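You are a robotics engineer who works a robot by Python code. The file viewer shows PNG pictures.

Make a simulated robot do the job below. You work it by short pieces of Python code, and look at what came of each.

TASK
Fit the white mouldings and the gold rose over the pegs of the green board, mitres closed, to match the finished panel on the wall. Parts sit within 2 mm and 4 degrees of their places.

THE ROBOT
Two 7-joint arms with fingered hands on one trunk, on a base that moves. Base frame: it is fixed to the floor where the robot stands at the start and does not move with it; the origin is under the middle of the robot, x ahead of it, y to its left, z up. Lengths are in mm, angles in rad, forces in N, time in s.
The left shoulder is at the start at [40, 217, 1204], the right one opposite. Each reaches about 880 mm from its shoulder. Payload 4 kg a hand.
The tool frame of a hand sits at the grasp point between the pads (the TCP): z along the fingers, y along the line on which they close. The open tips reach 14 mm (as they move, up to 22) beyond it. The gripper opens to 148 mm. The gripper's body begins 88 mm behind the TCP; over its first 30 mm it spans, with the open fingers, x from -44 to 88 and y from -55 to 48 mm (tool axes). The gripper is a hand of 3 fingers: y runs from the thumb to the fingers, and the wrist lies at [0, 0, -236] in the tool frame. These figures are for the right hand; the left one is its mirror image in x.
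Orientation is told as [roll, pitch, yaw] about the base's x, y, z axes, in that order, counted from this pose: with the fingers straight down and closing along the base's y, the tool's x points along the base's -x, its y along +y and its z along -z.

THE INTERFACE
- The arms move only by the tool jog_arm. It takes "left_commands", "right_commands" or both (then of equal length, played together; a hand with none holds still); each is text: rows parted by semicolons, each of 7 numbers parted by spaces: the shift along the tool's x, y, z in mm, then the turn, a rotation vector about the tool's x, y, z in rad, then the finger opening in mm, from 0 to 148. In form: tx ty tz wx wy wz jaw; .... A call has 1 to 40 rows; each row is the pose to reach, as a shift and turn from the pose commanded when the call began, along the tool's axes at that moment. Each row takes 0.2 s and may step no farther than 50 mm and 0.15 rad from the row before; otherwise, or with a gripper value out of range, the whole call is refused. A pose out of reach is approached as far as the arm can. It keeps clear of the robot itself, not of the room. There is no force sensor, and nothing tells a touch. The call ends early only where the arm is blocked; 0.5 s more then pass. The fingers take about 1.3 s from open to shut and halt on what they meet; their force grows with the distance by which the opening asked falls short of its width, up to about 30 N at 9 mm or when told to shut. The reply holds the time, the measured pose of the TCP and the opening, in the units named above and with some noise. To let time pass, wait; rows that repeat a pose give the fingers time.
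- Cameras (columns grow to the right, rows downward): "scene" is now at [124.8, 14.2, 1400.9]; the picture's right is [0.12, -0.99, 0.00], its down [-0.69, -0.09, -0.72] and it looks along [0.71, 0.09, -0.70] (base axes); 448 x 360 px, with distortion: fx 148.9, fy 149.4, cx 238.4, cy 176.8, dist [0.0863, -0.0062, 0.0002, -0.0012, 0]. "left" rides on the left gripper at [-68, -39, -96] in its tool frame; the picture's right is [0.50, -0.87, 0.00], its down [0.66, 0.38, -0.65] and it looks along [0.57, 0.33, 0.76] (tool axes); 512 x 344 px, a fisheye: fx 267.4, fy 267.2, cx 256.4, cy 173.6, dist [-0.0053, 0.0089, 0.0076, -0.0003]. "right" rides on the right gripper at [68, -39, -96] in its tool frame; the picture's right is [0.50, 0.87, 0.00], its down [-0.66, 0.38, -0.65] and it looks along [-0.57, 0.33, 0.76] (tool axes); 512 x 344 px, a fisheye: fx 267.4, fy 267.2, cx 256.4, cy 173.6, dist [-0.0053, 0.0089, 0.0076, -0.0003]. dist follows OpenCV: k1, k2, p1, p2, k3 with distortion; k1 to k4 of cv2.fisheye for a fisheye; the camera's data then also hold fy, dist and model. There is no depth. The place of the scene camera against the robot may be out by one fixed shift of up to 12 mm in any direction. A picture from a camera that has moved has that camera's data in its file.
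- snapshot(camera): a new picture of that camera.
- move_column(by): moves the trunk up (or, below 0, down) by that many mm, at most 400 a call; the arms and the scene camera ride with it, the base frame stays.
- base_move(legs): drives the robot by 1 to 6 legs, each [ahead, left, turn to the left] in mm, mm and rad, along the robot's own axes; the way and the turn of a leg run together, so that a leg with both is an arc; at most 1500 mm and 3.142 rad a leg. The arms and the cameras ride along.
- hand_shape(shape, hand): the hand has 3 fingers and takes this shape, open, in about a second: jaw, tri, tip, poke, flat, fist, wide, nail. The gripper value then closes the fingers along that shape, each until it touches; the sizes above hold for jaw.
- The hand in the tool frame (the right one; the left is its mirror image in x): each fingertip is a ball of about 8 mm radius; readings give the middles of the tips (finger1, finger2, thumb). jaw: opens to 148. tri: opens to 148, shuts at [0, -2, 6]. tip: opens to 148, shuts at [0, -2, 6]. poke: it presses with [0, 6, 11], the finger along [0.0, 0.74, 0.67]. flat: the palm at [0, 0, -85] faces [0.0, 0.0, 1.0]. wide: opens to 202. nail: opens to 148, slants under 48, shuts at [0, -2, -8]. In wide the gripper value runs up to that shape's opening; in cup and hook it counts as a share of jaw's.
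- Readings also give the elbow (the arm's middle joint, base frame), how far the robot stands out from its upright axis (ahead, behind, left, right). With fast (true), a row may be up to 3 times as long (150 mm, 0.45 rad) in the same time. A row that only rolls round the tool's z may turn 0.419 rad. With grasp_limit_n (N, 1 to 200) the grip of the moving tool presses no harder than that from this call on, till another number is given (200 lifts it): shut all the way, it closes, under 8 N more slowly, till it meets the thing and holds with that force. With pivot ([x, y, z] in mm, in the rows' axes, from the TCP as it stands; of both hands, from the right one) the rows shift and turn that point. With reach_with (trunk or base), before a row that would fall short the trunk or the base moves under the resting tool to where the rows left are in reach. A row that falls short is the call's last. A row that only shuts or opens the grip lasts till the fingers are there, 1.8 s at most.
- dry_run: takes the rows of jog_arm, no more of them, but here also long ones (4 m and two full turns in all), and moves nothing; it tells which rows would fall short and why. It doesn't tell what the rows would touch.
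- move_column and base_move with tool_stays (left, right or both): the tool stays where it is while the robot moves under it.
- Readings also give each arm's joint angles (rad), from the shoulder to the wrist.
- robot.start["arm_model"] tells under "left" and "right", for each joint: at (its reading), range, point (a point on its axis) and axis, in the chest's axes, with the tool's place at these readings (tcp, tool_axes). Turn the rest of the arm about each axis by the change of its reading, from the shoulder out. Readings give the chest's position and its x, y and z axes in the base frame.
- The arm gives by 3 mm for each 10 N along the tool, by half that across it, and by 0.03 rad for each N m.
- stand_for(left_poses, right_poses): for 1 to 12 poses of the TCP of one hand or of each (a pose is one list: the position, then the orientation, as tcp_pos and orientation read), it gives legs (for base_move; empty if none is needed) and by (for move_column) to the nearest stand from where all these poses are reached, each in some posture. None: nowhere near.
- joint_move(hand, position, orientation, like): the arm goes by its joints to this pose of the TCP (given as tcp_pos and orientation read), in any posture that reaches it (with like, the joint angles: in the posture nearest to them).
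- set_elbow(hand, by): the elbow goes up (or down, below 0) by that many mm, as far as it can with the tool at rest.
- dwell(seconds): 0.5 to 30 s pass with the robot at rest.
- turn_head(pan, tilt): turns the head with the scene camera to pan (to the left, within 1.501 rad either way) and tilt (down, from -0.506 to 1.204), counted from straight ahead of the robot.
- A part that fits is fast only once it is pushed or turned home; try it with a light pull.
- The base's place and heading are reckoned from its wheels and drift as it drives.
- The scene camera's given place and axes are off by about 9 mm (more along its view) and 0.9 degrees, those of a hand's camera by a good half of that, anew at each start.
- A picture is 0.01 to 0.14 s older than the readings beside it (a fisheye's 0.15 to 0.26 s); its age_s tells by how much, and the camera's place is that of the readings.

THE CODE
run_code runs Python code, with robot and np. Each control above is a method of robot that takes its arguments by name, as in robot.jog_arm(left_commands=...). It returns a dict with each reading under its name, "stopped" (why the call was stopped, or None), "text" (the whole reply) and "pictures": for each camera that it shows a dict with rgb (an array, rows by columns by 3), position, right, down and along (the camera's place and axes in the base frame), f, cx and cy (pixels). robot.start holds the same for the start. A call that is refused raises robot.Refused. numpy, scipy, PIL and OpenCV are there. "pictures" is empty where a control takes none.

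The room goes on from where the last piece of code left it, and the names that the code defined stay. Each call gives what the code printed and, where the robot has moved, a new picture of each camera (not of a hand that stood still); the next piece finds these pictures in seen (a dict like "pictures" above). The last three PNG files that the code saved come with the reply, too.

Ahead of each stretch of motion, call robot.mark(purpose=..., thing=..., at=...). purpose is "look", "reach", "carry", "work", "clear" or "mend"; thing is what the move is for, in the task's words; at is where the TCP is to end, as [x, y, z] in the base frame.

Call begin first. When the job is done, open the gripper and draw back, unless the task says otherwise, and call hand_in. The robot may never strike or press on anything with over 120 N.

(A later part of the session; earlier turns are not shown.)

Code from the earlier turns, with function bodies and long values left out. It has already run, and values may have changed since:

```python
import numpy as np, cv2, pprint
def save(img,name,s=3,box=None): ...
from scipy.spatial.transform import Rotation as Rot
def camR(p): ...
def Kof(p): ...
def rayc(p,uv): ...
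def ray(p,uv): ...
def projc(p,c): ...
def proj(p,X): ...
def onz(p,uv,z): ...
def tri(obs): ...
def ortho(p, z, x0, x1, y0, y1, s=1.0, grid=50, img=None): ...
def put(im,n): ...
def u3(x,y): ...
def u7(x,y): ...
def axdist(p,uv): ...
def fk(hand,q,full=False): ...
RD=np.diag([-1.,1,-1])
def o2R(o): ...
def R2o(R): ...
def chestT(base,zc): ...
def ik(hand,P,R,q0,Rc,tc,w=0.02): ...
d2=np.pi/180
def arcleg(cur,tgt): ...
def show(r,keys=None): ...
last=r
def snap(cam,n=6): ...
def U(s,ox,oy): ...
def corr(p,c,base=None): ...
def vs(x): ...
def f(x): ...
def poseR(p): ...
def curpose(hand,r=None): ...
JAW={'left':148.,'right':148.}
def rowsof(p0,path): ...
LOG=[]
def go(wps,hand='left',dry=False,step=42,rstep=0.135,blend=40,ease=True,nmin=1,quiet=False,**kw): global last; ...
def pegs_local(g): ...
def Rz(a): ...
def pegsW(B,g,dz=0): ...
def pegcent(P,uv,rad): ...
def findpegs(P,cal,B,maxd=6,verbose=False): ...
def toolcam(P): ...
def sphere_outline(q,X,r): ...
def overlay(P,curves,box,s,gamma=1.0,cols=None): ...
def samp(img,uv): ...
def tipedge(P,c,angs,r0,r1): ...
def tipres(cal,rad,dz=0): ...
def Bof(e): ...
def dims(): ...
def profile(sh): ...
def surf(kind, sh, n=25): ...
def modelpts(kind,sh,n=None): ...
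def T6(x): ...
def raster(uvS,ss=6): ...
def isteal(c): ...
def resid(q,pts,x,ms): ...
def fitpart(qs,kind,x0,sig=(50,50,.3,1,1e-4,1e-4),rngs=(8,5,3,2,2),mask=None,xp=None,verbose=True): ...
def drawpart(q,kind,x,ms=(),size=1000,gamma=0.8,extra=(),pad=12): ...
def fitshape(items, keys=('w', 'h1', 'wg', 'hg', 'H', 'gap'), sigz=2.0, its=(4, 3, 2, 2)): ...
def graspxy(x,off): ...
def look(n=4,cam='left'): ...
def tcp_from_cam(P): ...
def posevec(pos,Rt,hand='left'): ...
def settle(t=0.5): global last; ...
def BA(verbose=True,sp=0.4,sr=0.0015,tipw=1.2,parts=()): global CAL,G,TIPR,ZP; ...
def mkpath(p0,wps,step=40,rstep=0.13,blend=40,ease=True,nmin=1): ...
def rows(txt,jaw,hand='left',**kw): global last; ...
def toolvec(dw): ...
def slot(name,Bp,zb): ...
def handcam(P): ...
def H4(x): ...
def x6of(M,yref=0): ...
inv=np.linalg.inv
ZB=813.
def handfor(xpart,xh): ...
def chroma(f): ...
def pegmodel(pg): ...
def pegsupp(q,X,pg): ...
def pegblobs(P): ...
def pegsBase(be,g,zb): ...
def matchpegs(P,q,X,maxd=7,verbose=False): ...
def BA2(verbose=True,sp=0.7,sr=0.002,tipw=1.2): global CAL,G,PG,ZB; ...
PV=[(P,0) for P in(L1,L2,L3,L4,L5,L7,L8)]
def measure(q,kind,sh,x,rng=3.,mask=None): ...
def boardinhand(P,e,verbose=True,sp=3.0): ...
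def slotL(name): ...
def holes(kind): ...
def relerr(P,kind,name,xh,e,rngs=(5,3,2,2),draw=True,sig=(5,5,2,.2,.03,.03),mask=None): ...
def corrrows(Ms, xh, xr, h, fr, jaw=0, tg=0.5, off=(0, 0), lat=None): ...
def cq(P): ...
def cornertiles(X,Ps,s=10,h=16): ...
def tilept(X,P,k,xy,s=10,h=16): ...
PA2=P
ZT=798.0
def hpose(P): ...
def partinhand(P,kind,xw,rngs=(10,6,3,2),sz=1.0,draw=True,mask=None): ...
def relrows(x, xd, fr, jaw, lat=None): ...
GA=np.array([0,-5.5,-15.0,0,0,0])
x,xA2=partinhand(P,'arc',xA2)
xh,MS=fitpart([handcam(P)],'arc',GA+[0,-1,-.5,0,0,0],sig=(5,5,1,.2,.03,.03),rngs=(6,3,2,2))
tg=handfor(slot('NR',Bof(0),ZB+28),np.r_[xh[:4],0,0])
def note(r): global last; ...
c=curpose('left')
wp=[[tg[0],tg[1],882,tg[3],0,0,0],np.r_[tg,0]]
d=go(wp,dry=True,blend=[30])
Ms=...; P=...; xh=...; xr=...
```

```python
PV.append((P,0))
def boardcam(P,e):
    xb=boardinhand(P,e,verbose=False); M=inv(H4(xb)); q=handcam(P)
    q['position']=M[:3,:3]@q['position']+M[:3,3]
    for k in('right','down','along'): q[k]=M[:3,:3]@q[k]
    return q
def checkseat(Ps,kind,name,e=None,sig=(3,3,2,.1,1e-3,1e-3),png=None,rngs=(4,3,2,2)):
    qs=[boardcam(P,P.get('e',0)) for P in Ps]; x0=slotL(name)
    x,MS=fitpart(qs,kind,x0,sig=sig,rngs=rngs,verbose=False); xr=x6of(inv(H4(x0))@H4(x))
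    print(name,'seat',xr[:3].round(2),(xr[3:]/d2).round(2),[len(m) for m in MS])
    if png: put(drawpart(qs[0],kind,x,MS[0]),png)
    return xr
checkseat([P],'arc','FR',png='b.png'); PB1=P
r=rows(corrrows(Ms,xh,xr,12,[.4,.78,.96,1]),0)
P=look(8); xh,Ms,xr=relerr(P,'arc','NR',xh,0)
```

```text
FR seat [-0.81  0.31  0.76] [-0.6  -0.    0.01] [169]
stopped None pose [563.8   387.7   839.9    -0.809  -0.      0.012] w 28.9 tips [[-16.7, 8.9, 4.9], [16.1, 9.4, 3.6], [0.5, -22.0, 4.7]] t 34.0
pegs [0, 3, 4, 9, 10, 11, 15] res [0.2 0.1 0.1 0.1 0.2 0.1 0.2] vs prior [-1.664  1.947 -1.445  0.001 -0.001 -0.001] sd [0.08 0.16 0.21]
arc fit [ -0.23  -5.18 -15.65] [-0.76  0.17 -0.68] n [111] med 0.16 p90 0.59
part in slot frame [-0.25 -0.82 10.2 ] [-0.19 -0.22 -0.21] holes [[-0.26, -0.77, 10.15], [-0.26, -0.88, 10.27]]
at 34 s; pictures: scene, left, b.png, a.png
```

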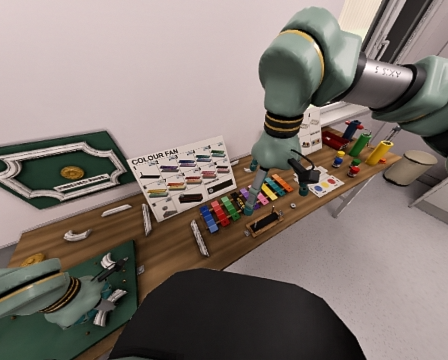

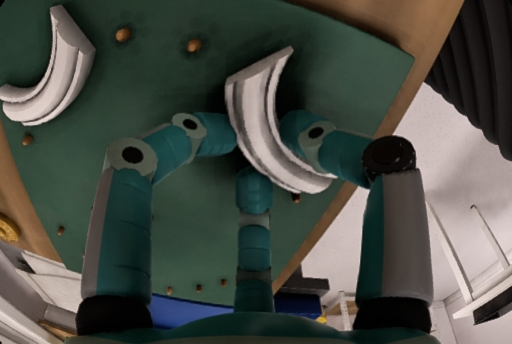

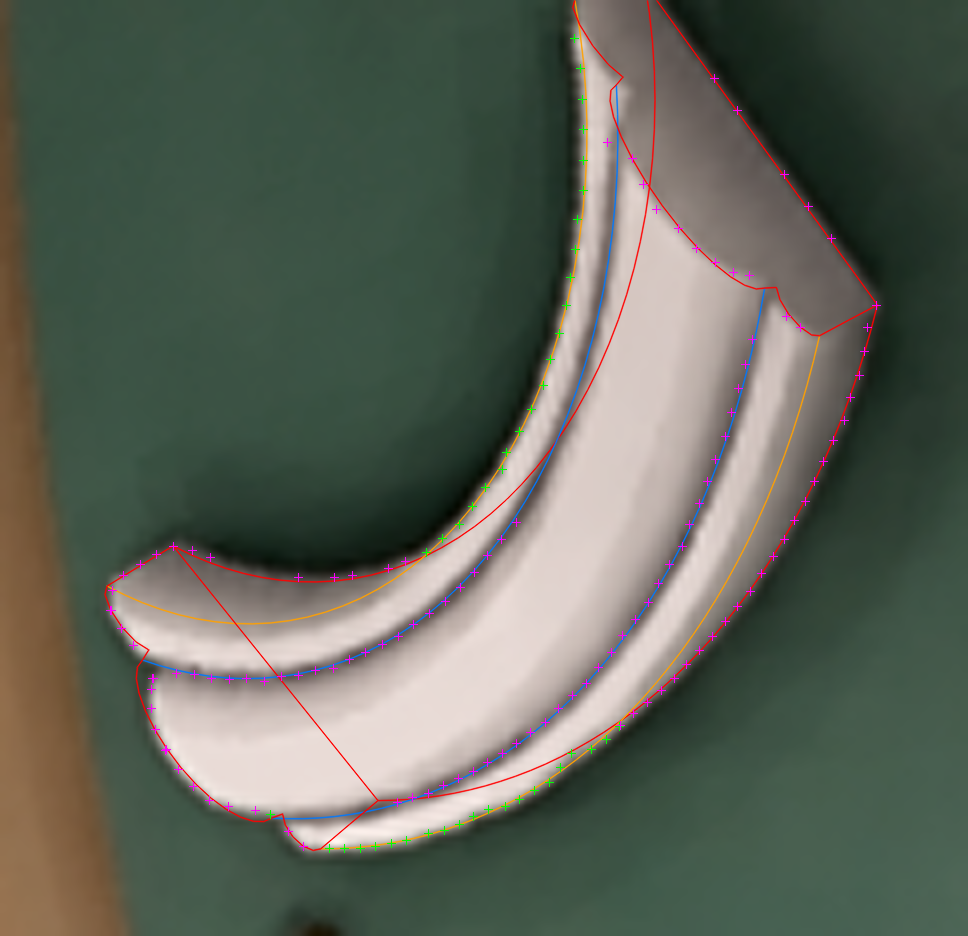

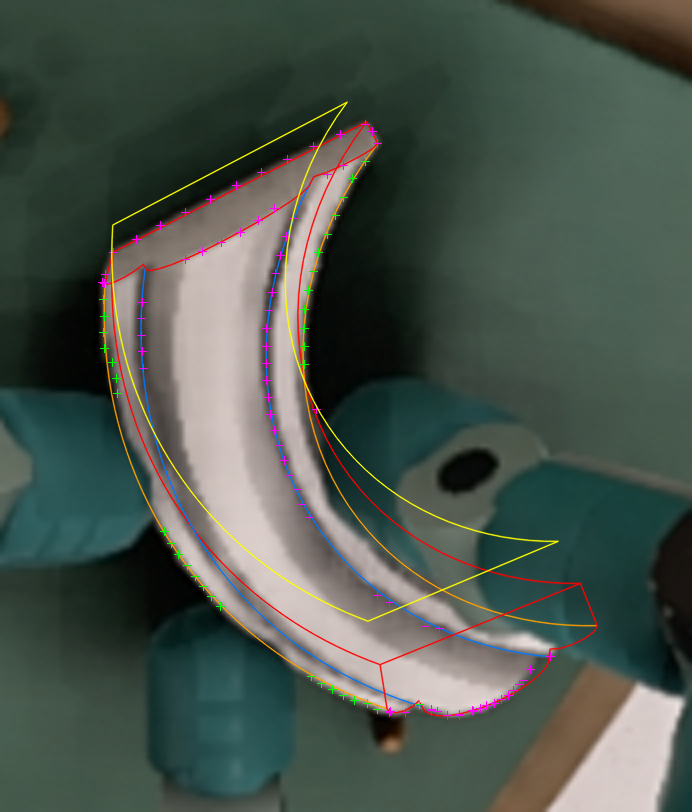

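```python
PB2=P
robot.mark(purpose='work',thing='white corner moulding',at=[564,387,830])
r=rows(corrrows(Ms,xh,xr,-3,[.2,.45,.7,.93,1],lat=[.8,1,1,1,1]),0)
P=look(8); xh,Ms,xr=relerr(P,'arc','NR',xh,0,rngs=(4,3,2,2)); print(x6of(Ms).round(2))
```

```text
stopped None pose [565.4   387.7   831.1    -0.809   0.004   0.011] w 30.3 tips [[-15.3, 8.9, 4.4], [16.1, 9.4, 3.6], [0.5, -22.0, 4.7]] t 35.2
pegs [0, 3, 4, 7, 9, 10, 11, 15] res [0.3 0.1 0.4 0.4 0.  0.2 0.2 0.2] vs prior [-1.154  3.403 -0.555 -0.002 -0.005  0.001] sd [0.08 0.12 0.14]
arc fit [ -0.64  -4.82 -15.66] [-0.75 -0.39 -0.65] n [113] med 0.21 p90 0.94
part in slot frame [ 0.13 -0.    0.23] [-0.14 -0.37 -0.14] holes [[0.12, 0.04, 0.21], [0.12, -0.04, 0.29]]
[ -0.76  -4.82 -15.89  -0.01  -0.    -0.01]
at 35 s; pictures: scene, left, a.png
```

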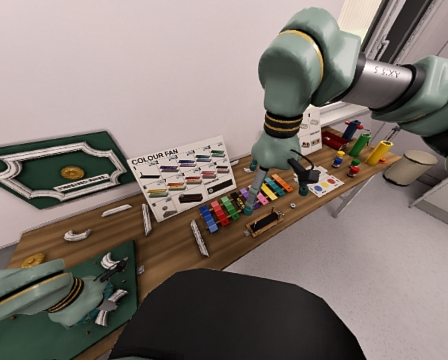

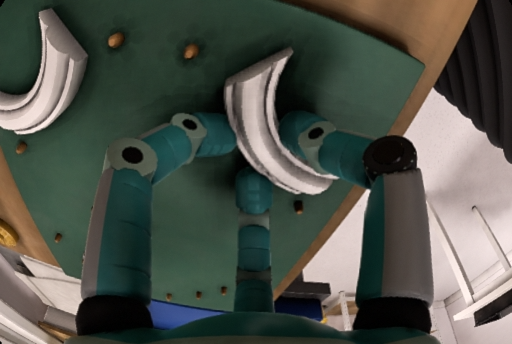

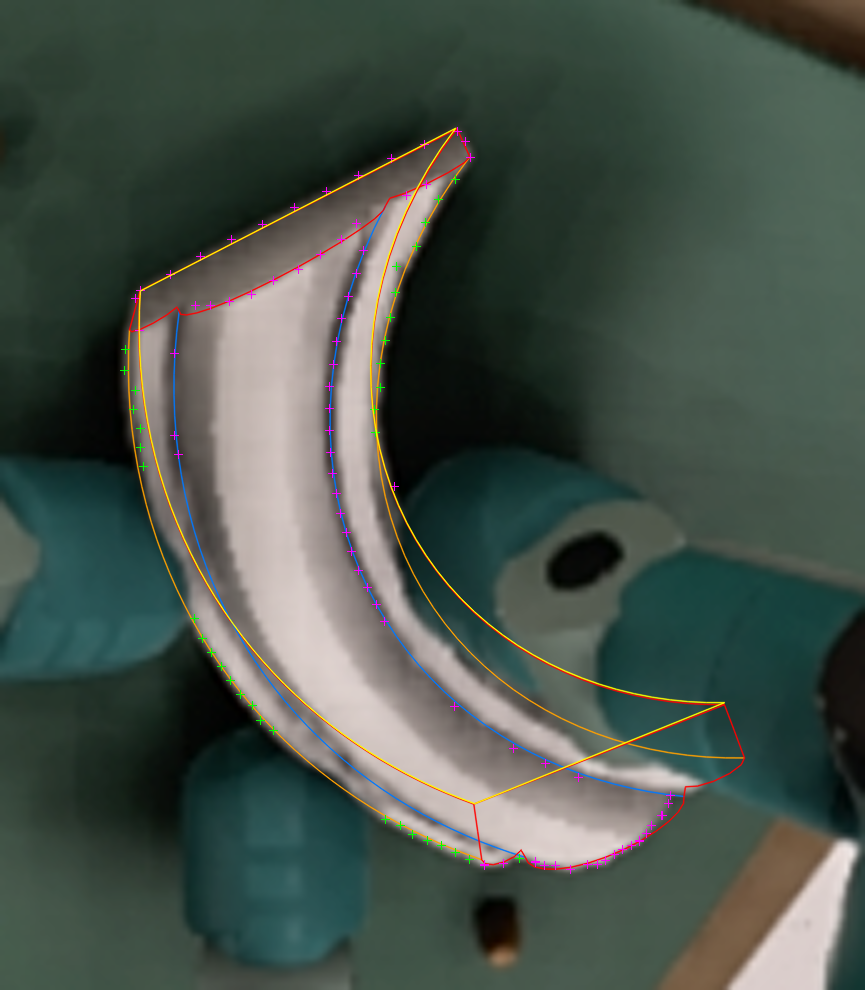

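```python
q=cq(PA2)
xA3,MS=fitpart([q],'arc',[882,480,ZT,60*d2,0,0],sig=(30,30,0.5,1,1e-4,1e-4),rngs=(10,6,4,3,2)); put(drawpart(q,'arc',xA3,MS[0],pad=20),'b.png')
def release(thing,jaw=54):
    c=curpose('left'); robot.mark(purpose='clear',thing=thing,at=[float(c[0]),float(c[1]),float(c[2]+50)])
    rows('0 0 0 0 0 0 %g'%jaw,jaw,grasp_limit_n=8)
release('white corner moulding')
```

```text
arc fit [881.02 487.46 794.17] [73.77 -0.   -0.  ] n [78] med 0.17 p90 0.43
stopped None pose [565.5   385.7   832.1    -0.811  -0.001   0.01 ] w 54.3 tips [[-25.7, 15.0, 3.9], [23.8, 14.0, 3.9], [0.2, -34.9, 4.6]] t 36.8
at 37 s; pictures: scene, left, b.png
```

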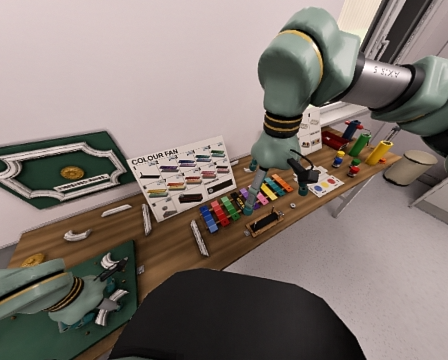

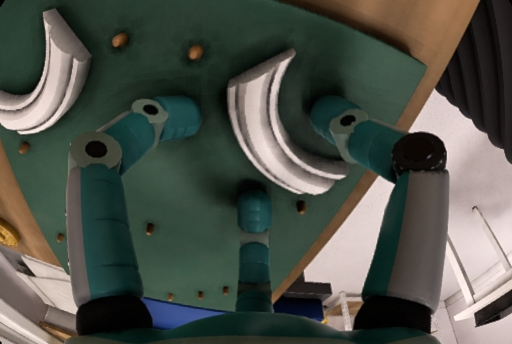

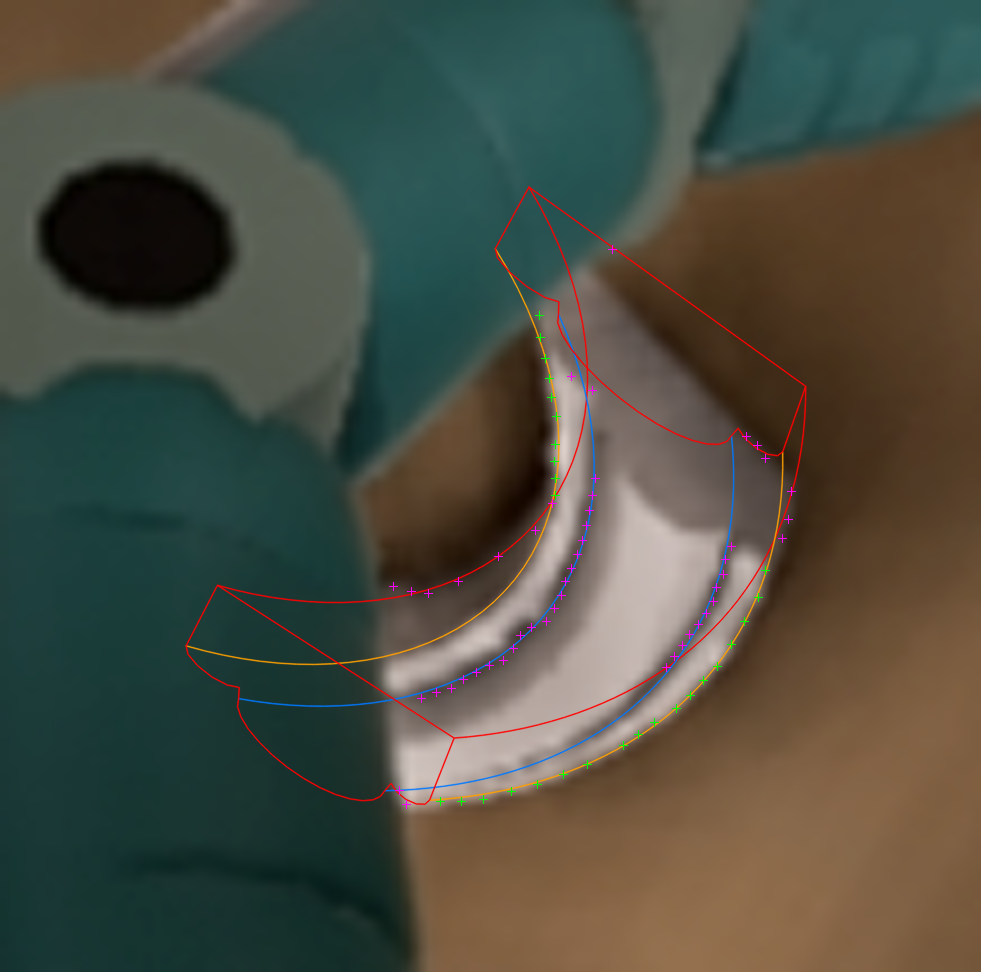

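```python
def reach(xw,off,thing,zt=885,zh=858,jaw=56,dry=False,blend=(25,20)):
    c=curpose('left'); g=graspxy(xw,off); JAW['left']=max(JAW['left'],1)
    wp=[[c[0],c[1],zt,c[3],0,0,JAW['left']],[g[0],g[1],zt,xw[3],0,0,jaw],[g[0],g[1],zh,xw[3],0,0,jaw]]
    ez=([0.3,0.7],[0.65,0.3,0.08,0.02])
    d=go(wp,dry=True,blend=blend,ease=ez)
    if dry or 'every row' not in d['text']: return None
    robot.mark(purpose='reach',thing=thing,at=[float(g[0]),float(g[1]),813])
    return go(wp,blend=blend,ease=ez,grasp_limit_n=200)
xA3=np.array([885,494,ZT,61*d2,0,0])
r=reach(xA3,5.5,'white corner moulding',zt=880)
if r:
    P=look(8); PA3=P; x,xA3=partinhand(P,'arc',xA3,rngs=(14,10,6,3,2)); save(P['rgb'],'b.png',3)
```

```text
20 every row is in reach
left fingertips at the last pose, as now bent (base frame): [[879.0, 529.0, 851.0], [855.0, 486.0, 851.0], [910.0, 484.0, 850.0]]
rows 20 stopped None pose [879.4   499.6   853.6     1.069   0.009  -0.005] err [-0.79   2.934 -4.4    0.004  0.009 -0.005] w 56.0 
 tips [[-29.7, 16.8, 6.2], [30.1, 18.0, 6.0], [0.5, -36.7, 6.1]] q [0.541, 1.398, -0.965, 1.077, -1.888, 1.332, -0.555] elbow [628.8, 549.3, 1210.1] chest [183.4, 176.2, 1274.5]
arc fit [ -0.37 -11.14 -57.43] [-1.15 -0.12  0.46] n [155] med 0.18 p90 0.46
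 world [889.2 494.7 796.5] 60.1
at 41 s; pictures: scene, left, a.png, b.png
```

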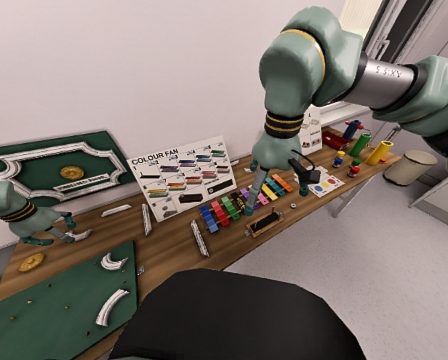

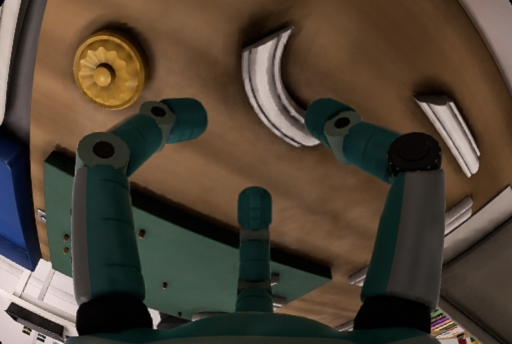

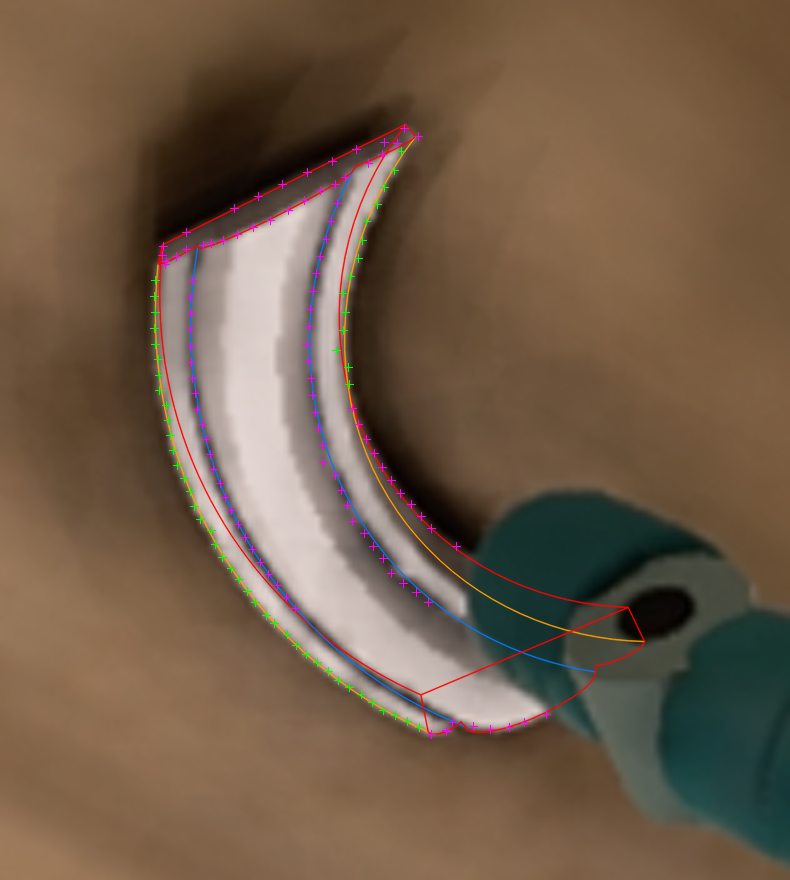

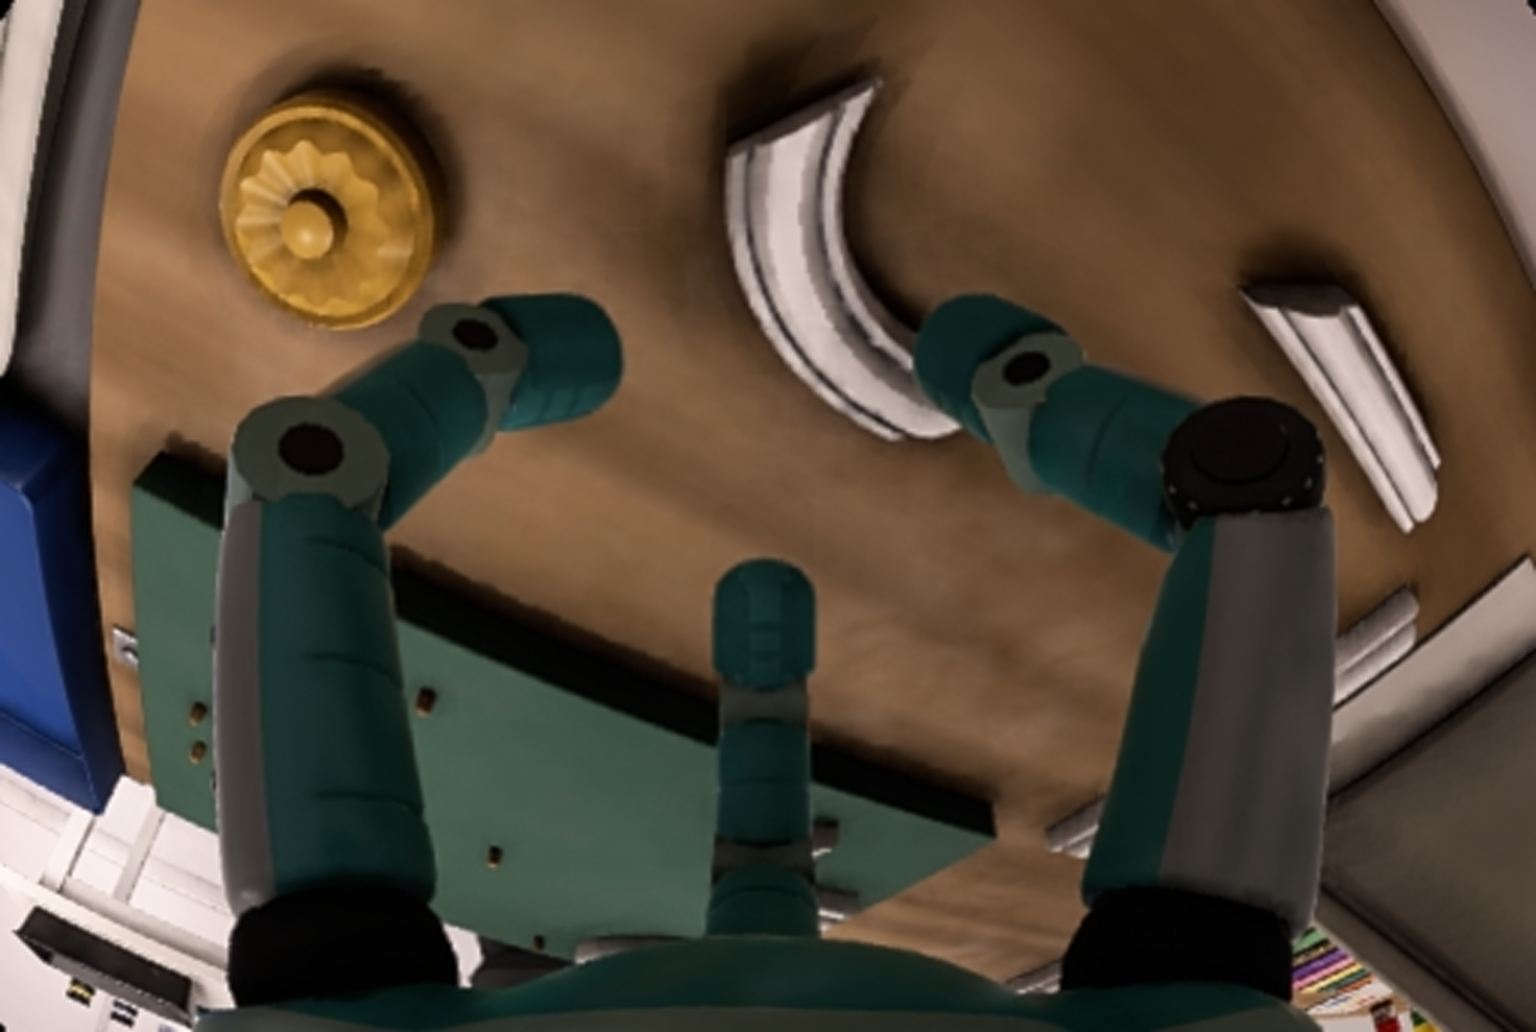

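```python
r=rows(relrows(x,GA+[0,0,.5,0,0,0],[.25,.6,.87,.98,1],[56,54,50,48,48]),48)
P=look(6); x,xA3=partinhand(P,'arc',xA3)
```

```text
stopped None pose [885.7   497.8   814.4     1.048  -0.004  -0.008] w 46.9 tips [[-25.4, 15.8, 4.4], [26.4, 14.7, 4.8], [0.1, -31.1, 5.8]] t 42.6
arc fit [ -0.75  -5.21 -16.02] [ 0.12  0.36 -0.21] n [139] med 0.18 p90 0.8
 world [888.9 494.6 798.2] 60.2
at 43 s; pictures: scene, left, a.png
```

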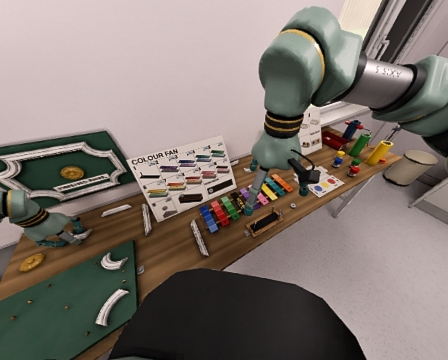

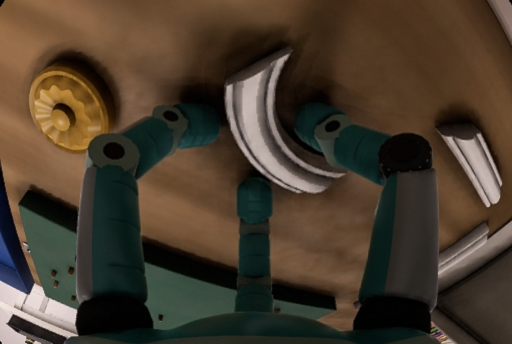

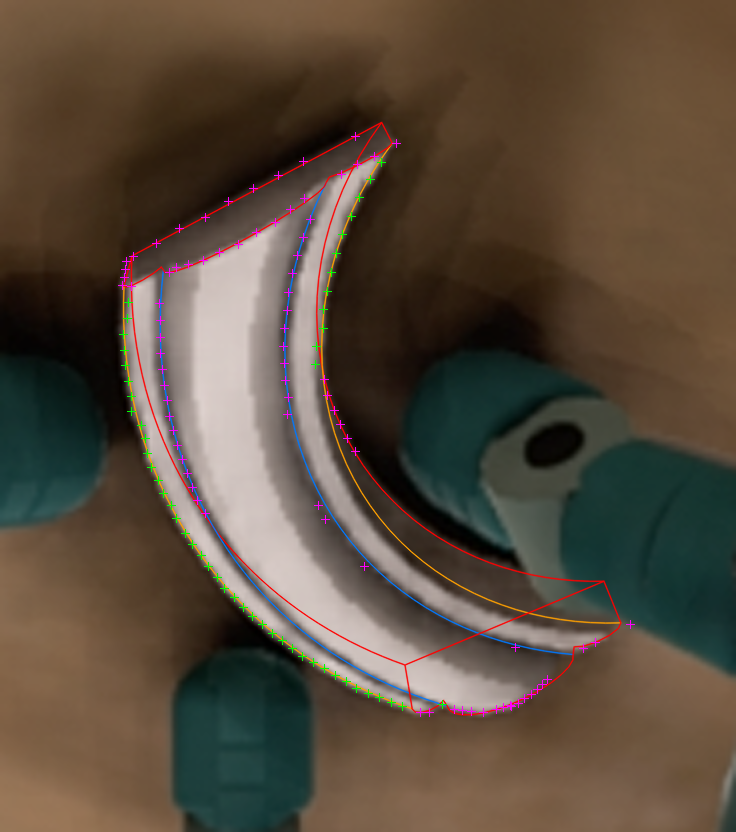

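```python
PA3b=P
def grip(x,kind,Gd,lim=6,jaw0=44):
    rows(relrows(x,Gd,[1,1],[jaw0,0]),0,grasp_limit_n=lim)
    P=look(6); xh,MS=fitpart([handcam(P)],kind,Gd,sig=(5,5,1,.2,.03,.03),rngs=(6,3,2,2)); put(drawpart(handcam(P),kind,xh,MS[0],pad=30),'a.png'); return xh
xh=grip(x,'arc',GA)
def carrywp(name,xh,e=0,zt=880,h=28,dy=0):
    sl=slot(name,Bof(e),ZB+h); sl[3]+=dy; tg=handfor(sl,np.r_[xh[:4],0,0]); c=curpose('left')
    return [[c[0],c[1],zt,c[3],0,0,0],[tg[0],tg[1],zt,tg[3],0,0,0],np.r_[tg,0]]
for nm in('FL','NL'):
    d=go(carrywp(nm,xh),dry=True,blend=[40,25])
    print(d.keys())
```

```text
stopped None pose [884.9   496.8   811.9     1.05    0.003  -0.007] w 38.4 tips [[-16.7, 10.2, 3.5], [18.2, 10.5, 3.1], [0.5, -24.2, 4.5]] t 43.6
arc fit [  0.02  -5.7  -14.68] [-2.47 -0.59  0.29] n [124] med 0.19 p90 1.05
14 every row is in reach
left fingertips at the last pose, as now bent (base frame): [[663.0, 573.0, 856.0], [688.0, 548.0, 856.0], [699.0, 585.0, 855.0]]
dict_keys(['stopped', 'text', 'every row is in reach', 'left fingertips at the last pose, as now bent (base frame)', 'pictures'])
26 every row is in reach
left fingertips at the last pose, as now bent (base frame): [[564.0, 553.0, 857.0], [588.0, 578.0, 857.0], [552.0, 589.0, 856.0]]
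dict_keys(['stopped', 'text', 'every row is in reach', 'left fingertips at the last pose, as now bent (base frame)', 'pictures'])
at 44 s; pictures: scene, left, a.png
```

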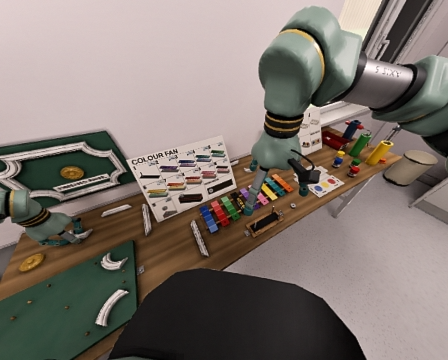

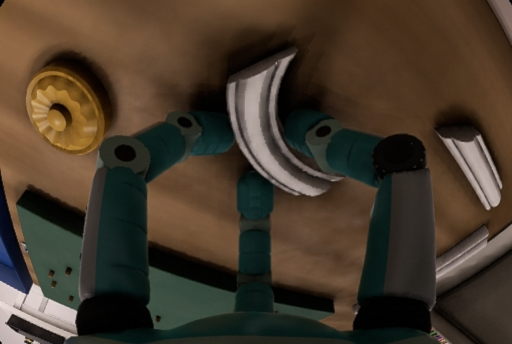

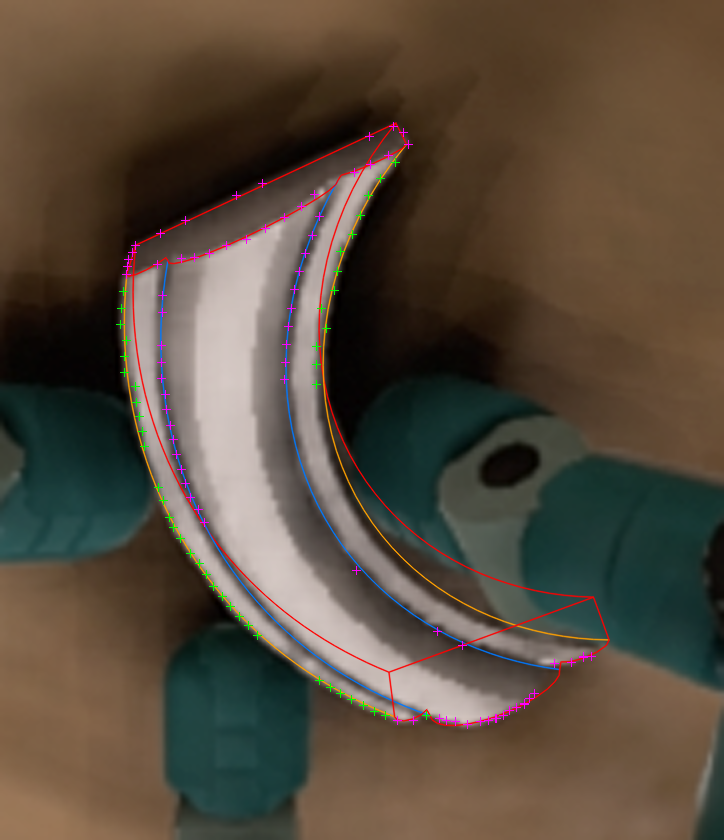

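```python
def carry(name,kind,xh,thing,e=0,dy=0,zt=880,h=28,blend=(40,25)):
    wp=carrywp(name,xh,e,zt,h,dy); ez=([0.2,0.55],[0.65,0.3,0.08,0.02])
    d=go(wp,dry=True,blend=blend,ease=ez)
    if 'every row' not in d['text']: return None
    robot.mark(purpose='carry',thing=thing,at=[float(wp[-1][0]),float(wp[-1][1]),830])
    go(wp,blend=blend,ease=ez); P=look(8); P['e']=e
    return P
P=carry('FL','arc',xh,'white corner moulding')
xh,Ms,xr=relerr(P,'arc','FL',xh,0); PV.append((P,0)); PC1=P
```

```text
16 every row is in reach
left fingertips at the last pose, as now bent (base frame): [[663.0, 573.0, 856.0], [688.0, 548.0, 856.0], [699.0, 585.0, 855.0]]
rows 16 stopped None pose [682.6   570.4   861.1     2.365   0.006   0.011] err [-0.711  2.005  2.735 -0.001  0.006  0.011] w 28.3 
 tips [[-15.0, 9.8, 3.9], [17.7, 10.1, 5.6], [-0.1, -22.1, 5.9]] q [0.368, 1.866, -1.508, 1.798, -1.534, 0.515, 1.204] elbow [562.2, 606.8, 1350.1] chest [182.7, 176.0, 1274.9]
pegs [7, 8, 9, 10, 11, 12, 16] res [0.1 0.2 0.2 0.1 0.2 0.2 0.2] vs prior [-0.713 -3.34   0.433 -0.001  0.    -0.001] sd [0.08 0.16 0.24]
arc fit [  1.15  -4.59 -15.8 ] [-2.29  0.67 -1.07] n [113] med 0.18 p90 1.11
part in slot frame [ 4.04  4.7  28.79] [ 0.2   0.99 -1.68] holes [[4.06, 4.65, 28.25], [4.04, 4.76, 29.24]]
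at 47 s; pictures: scene, left, a.png
```

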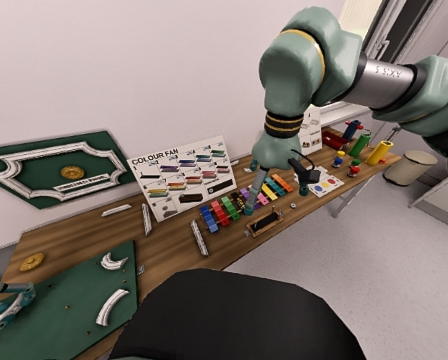

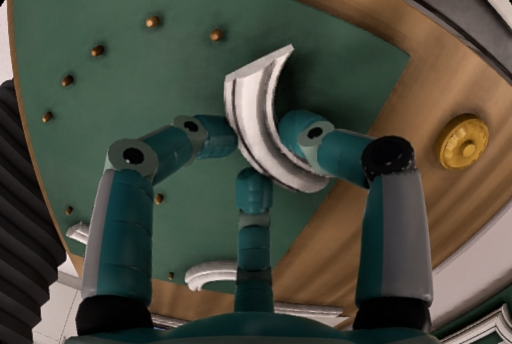

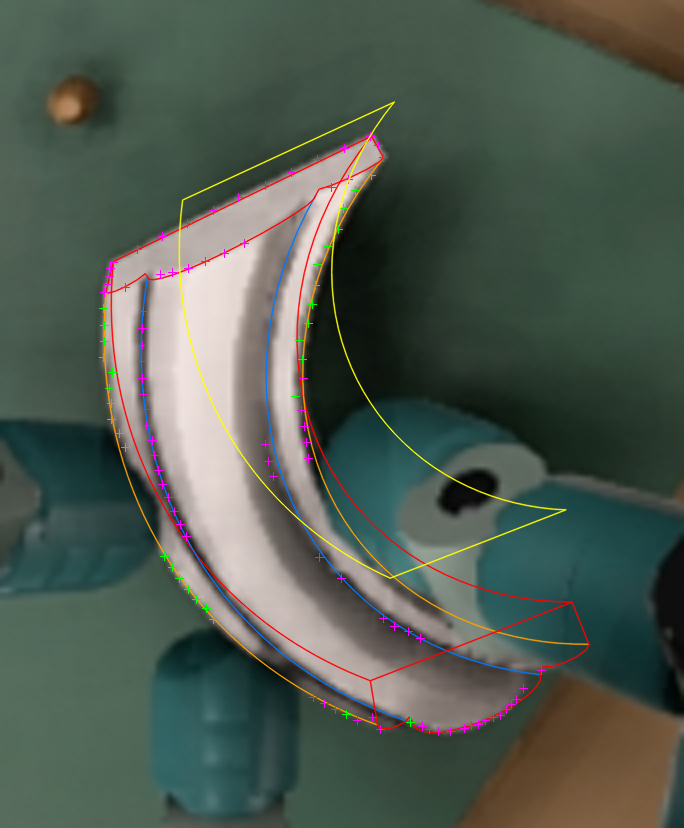

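```python
r=rows(corrrows(Ms,xh,xr,12.5,[.35,.75,.95,1,1]),0)
P=look(8); xh,Ms,xr=relerr(P,'arc','FL',xh,0); PC2=P
```

```text
stopped None pose [688.5   567.5   841.8     2.365   0.001  -0.005] w 28.3 tips [[-15.1, 9.4, 5.1], [17.7, 10.1, 5.6], [0.3, -22.5, 4.5]] t 48.5
pegs [7, 8, 9, 10, 11, 12] res [0.1 0.1 0.1 0.1 0.2 0.1] vs prior [-1.162 -2.373 -0.637  0.     0.001 -0.001] sd [0.08 0.19 0.36]
arc fit [  0.99  -4.75 -16.05] [-2.39 -0.62  0.03] n [117] med 0.24 p90 1.0
part in slot frame [-1.42  0.15 11.24] [ 0.02 -0.89  0.23] holes [[-1.42, 0.15, 11.35], [-1.42, 0.16, 11.21]]
at 48 s; pictures: scene, left, a.png
```

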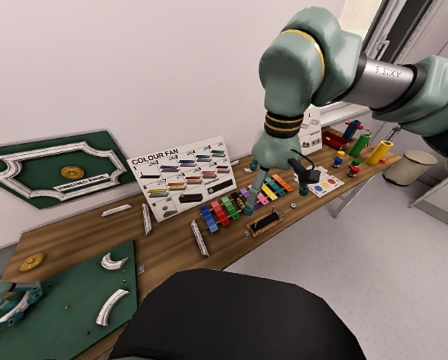

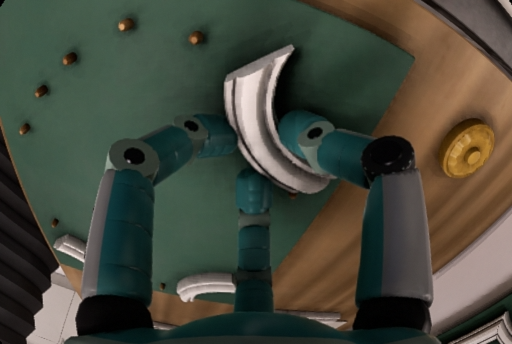

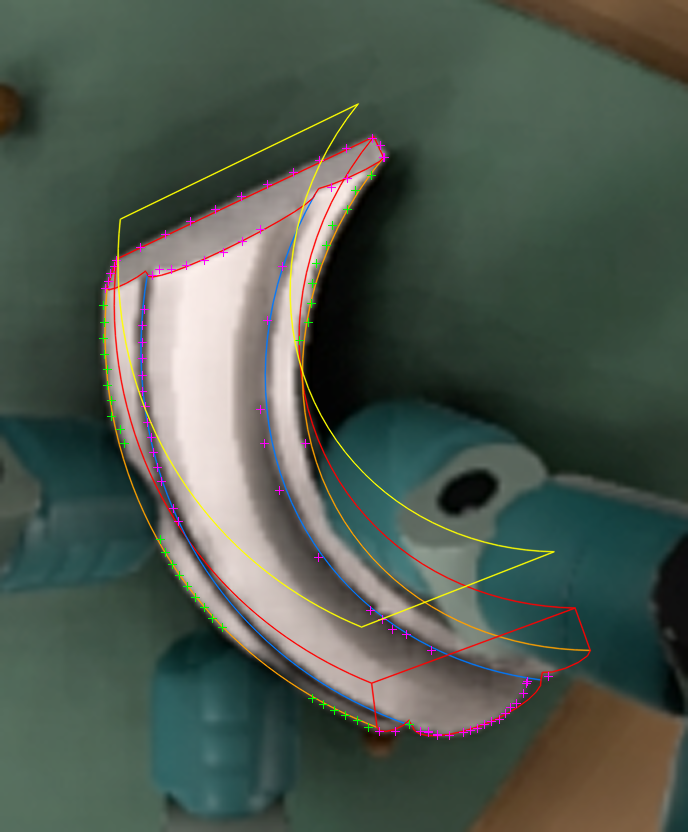

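```python
robot.mark(purpose='work',thing='white corner moulding',at=[688,568,831])
r=rows(corrrows(Ms,xh,xr,-3,[.12,.35,.65,.92,1],lat=[.8,1,1,1,1],off=(-0.2,0)),0)
P=look(8); xh,Ms,xr=relerr(P,'arc','FL',xh,0,rngs=(4,3,2,2)); print(x6of(Ms).round(2))
```

```text
stopped None pose [688.3   570.4   831.3     2.366  -0.003  -0.005] w 28.7 tips [[-15.1, 9.4, 5.1], [17.7, 10.1, 5.6], [-0.7, -20.3, 5.7]] t 49.7
pegs [7, 8, 9, 10, 11, 12, 15] res [0.2 0.1 0.1 0.1 0.1 0.2 0.2] vs prior [-1.028 -2.67  -0.595  0.002 -0.003  0.002] sd [0.07 0.13 0.18]
arc fit [  0.63  -4.21 -16.54] [-2.31 -1.1   0.11] n [109] med 0.2 p90 1.23
part in slot frame [-0.48 -0.14 -0.11] [ 0.18 -0.92  0.27] holes [[-0.47, -0.19, 0.02], [-0.47, -0.09, -0.14]]
[  1.11  -4.08 -16.43  -0.04  -0.    -0.  ]
at 50 s; pictures: scene, left, a.png
```

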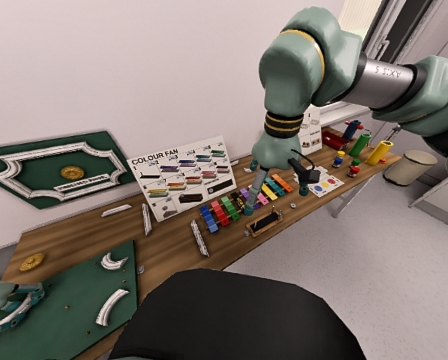

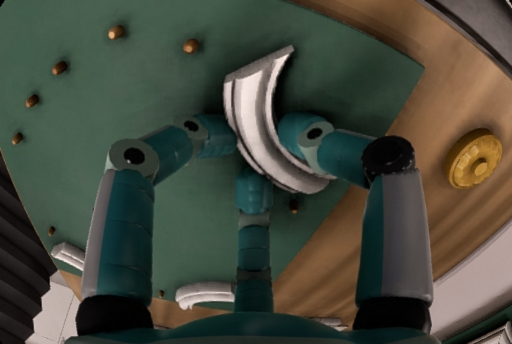

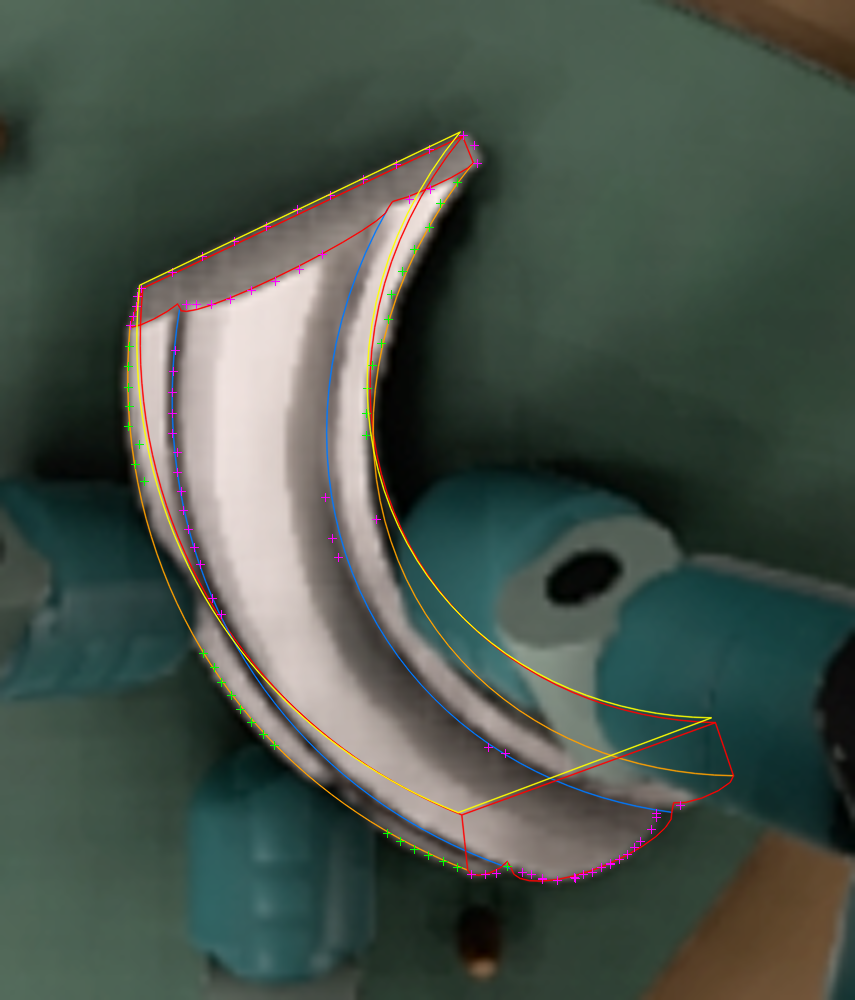

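```python
release('white corner moulding')
PC3=look(8); S2=snap('scene',8); R2=snap('right',6)
BA2()
save(S2['rgb'],'a.png',7,(0,110,200,290)); save(PC3['rgb'],'b.png',3); save(R2['rgb'],'c.png',5,(240,130,512,344))
```

```text
stopped None pose [688.    571.7   831.6     2.366  -0.003  -0.005] w 51.9 tips [[-22.4, 12.8, 3.4], [22.8, 12.8, 3.9], [0.0, -33.0, 3.9]] t 51.3
cal [ 1.148  2.835 -2.057] [-2.368 -0.191 -1.808] sd [0.288 0.468 0.673] [0.993 1.526 1.675]
G [134.181  97.412  54.647  17.868  87.643  74.655 111.417  50.934] 0.31301919326762834 ZB 815.4721668971703 0.7877272507078776 PG [ 3.366  7.793  2.182  5.614 -0.549] [0.054 0.183 0.144 0.243 0.06 ]
{0: array([624.046, 477.764,  -0.035])} rms px 0.32654565138673847
[[ 1.9 -0.   0.3 -1.3  2.4  0.2]
 [-0.3 -1.9  0.2  0.5 -0.9  0.5]
 [-0.4  0.4 -0.2 -0.4 -1.2  0.1]
 [ 0.3 -0.5  0.9  0.8  0.8  1.4]
 [-0.7 -0.4 -0.5  0.6 -0.7  0.4]
 [ 0.4 -0.4  0.5  0.2  0.8 -0. ]
 [ 1.1 -0.3 -0.4  0.6  0.4  0.8]
 [-0.9 -0.5 -0.8  1.9 -0.7  1. ]
 [-0.5 -0.8 -0.5 -0.2 -0.8 -2.5]
 [ 2.5  0.3 -0.1 -0.7  0.9 -0.7]
 [ 2.   1.2 -2.5 -1.  -1.  -0.7]
 [-1.4  0.1  0.5 -0.1  1.  -0.1]]
at 51 s; pictures: scene, left, a.png, b.png, c.png
```

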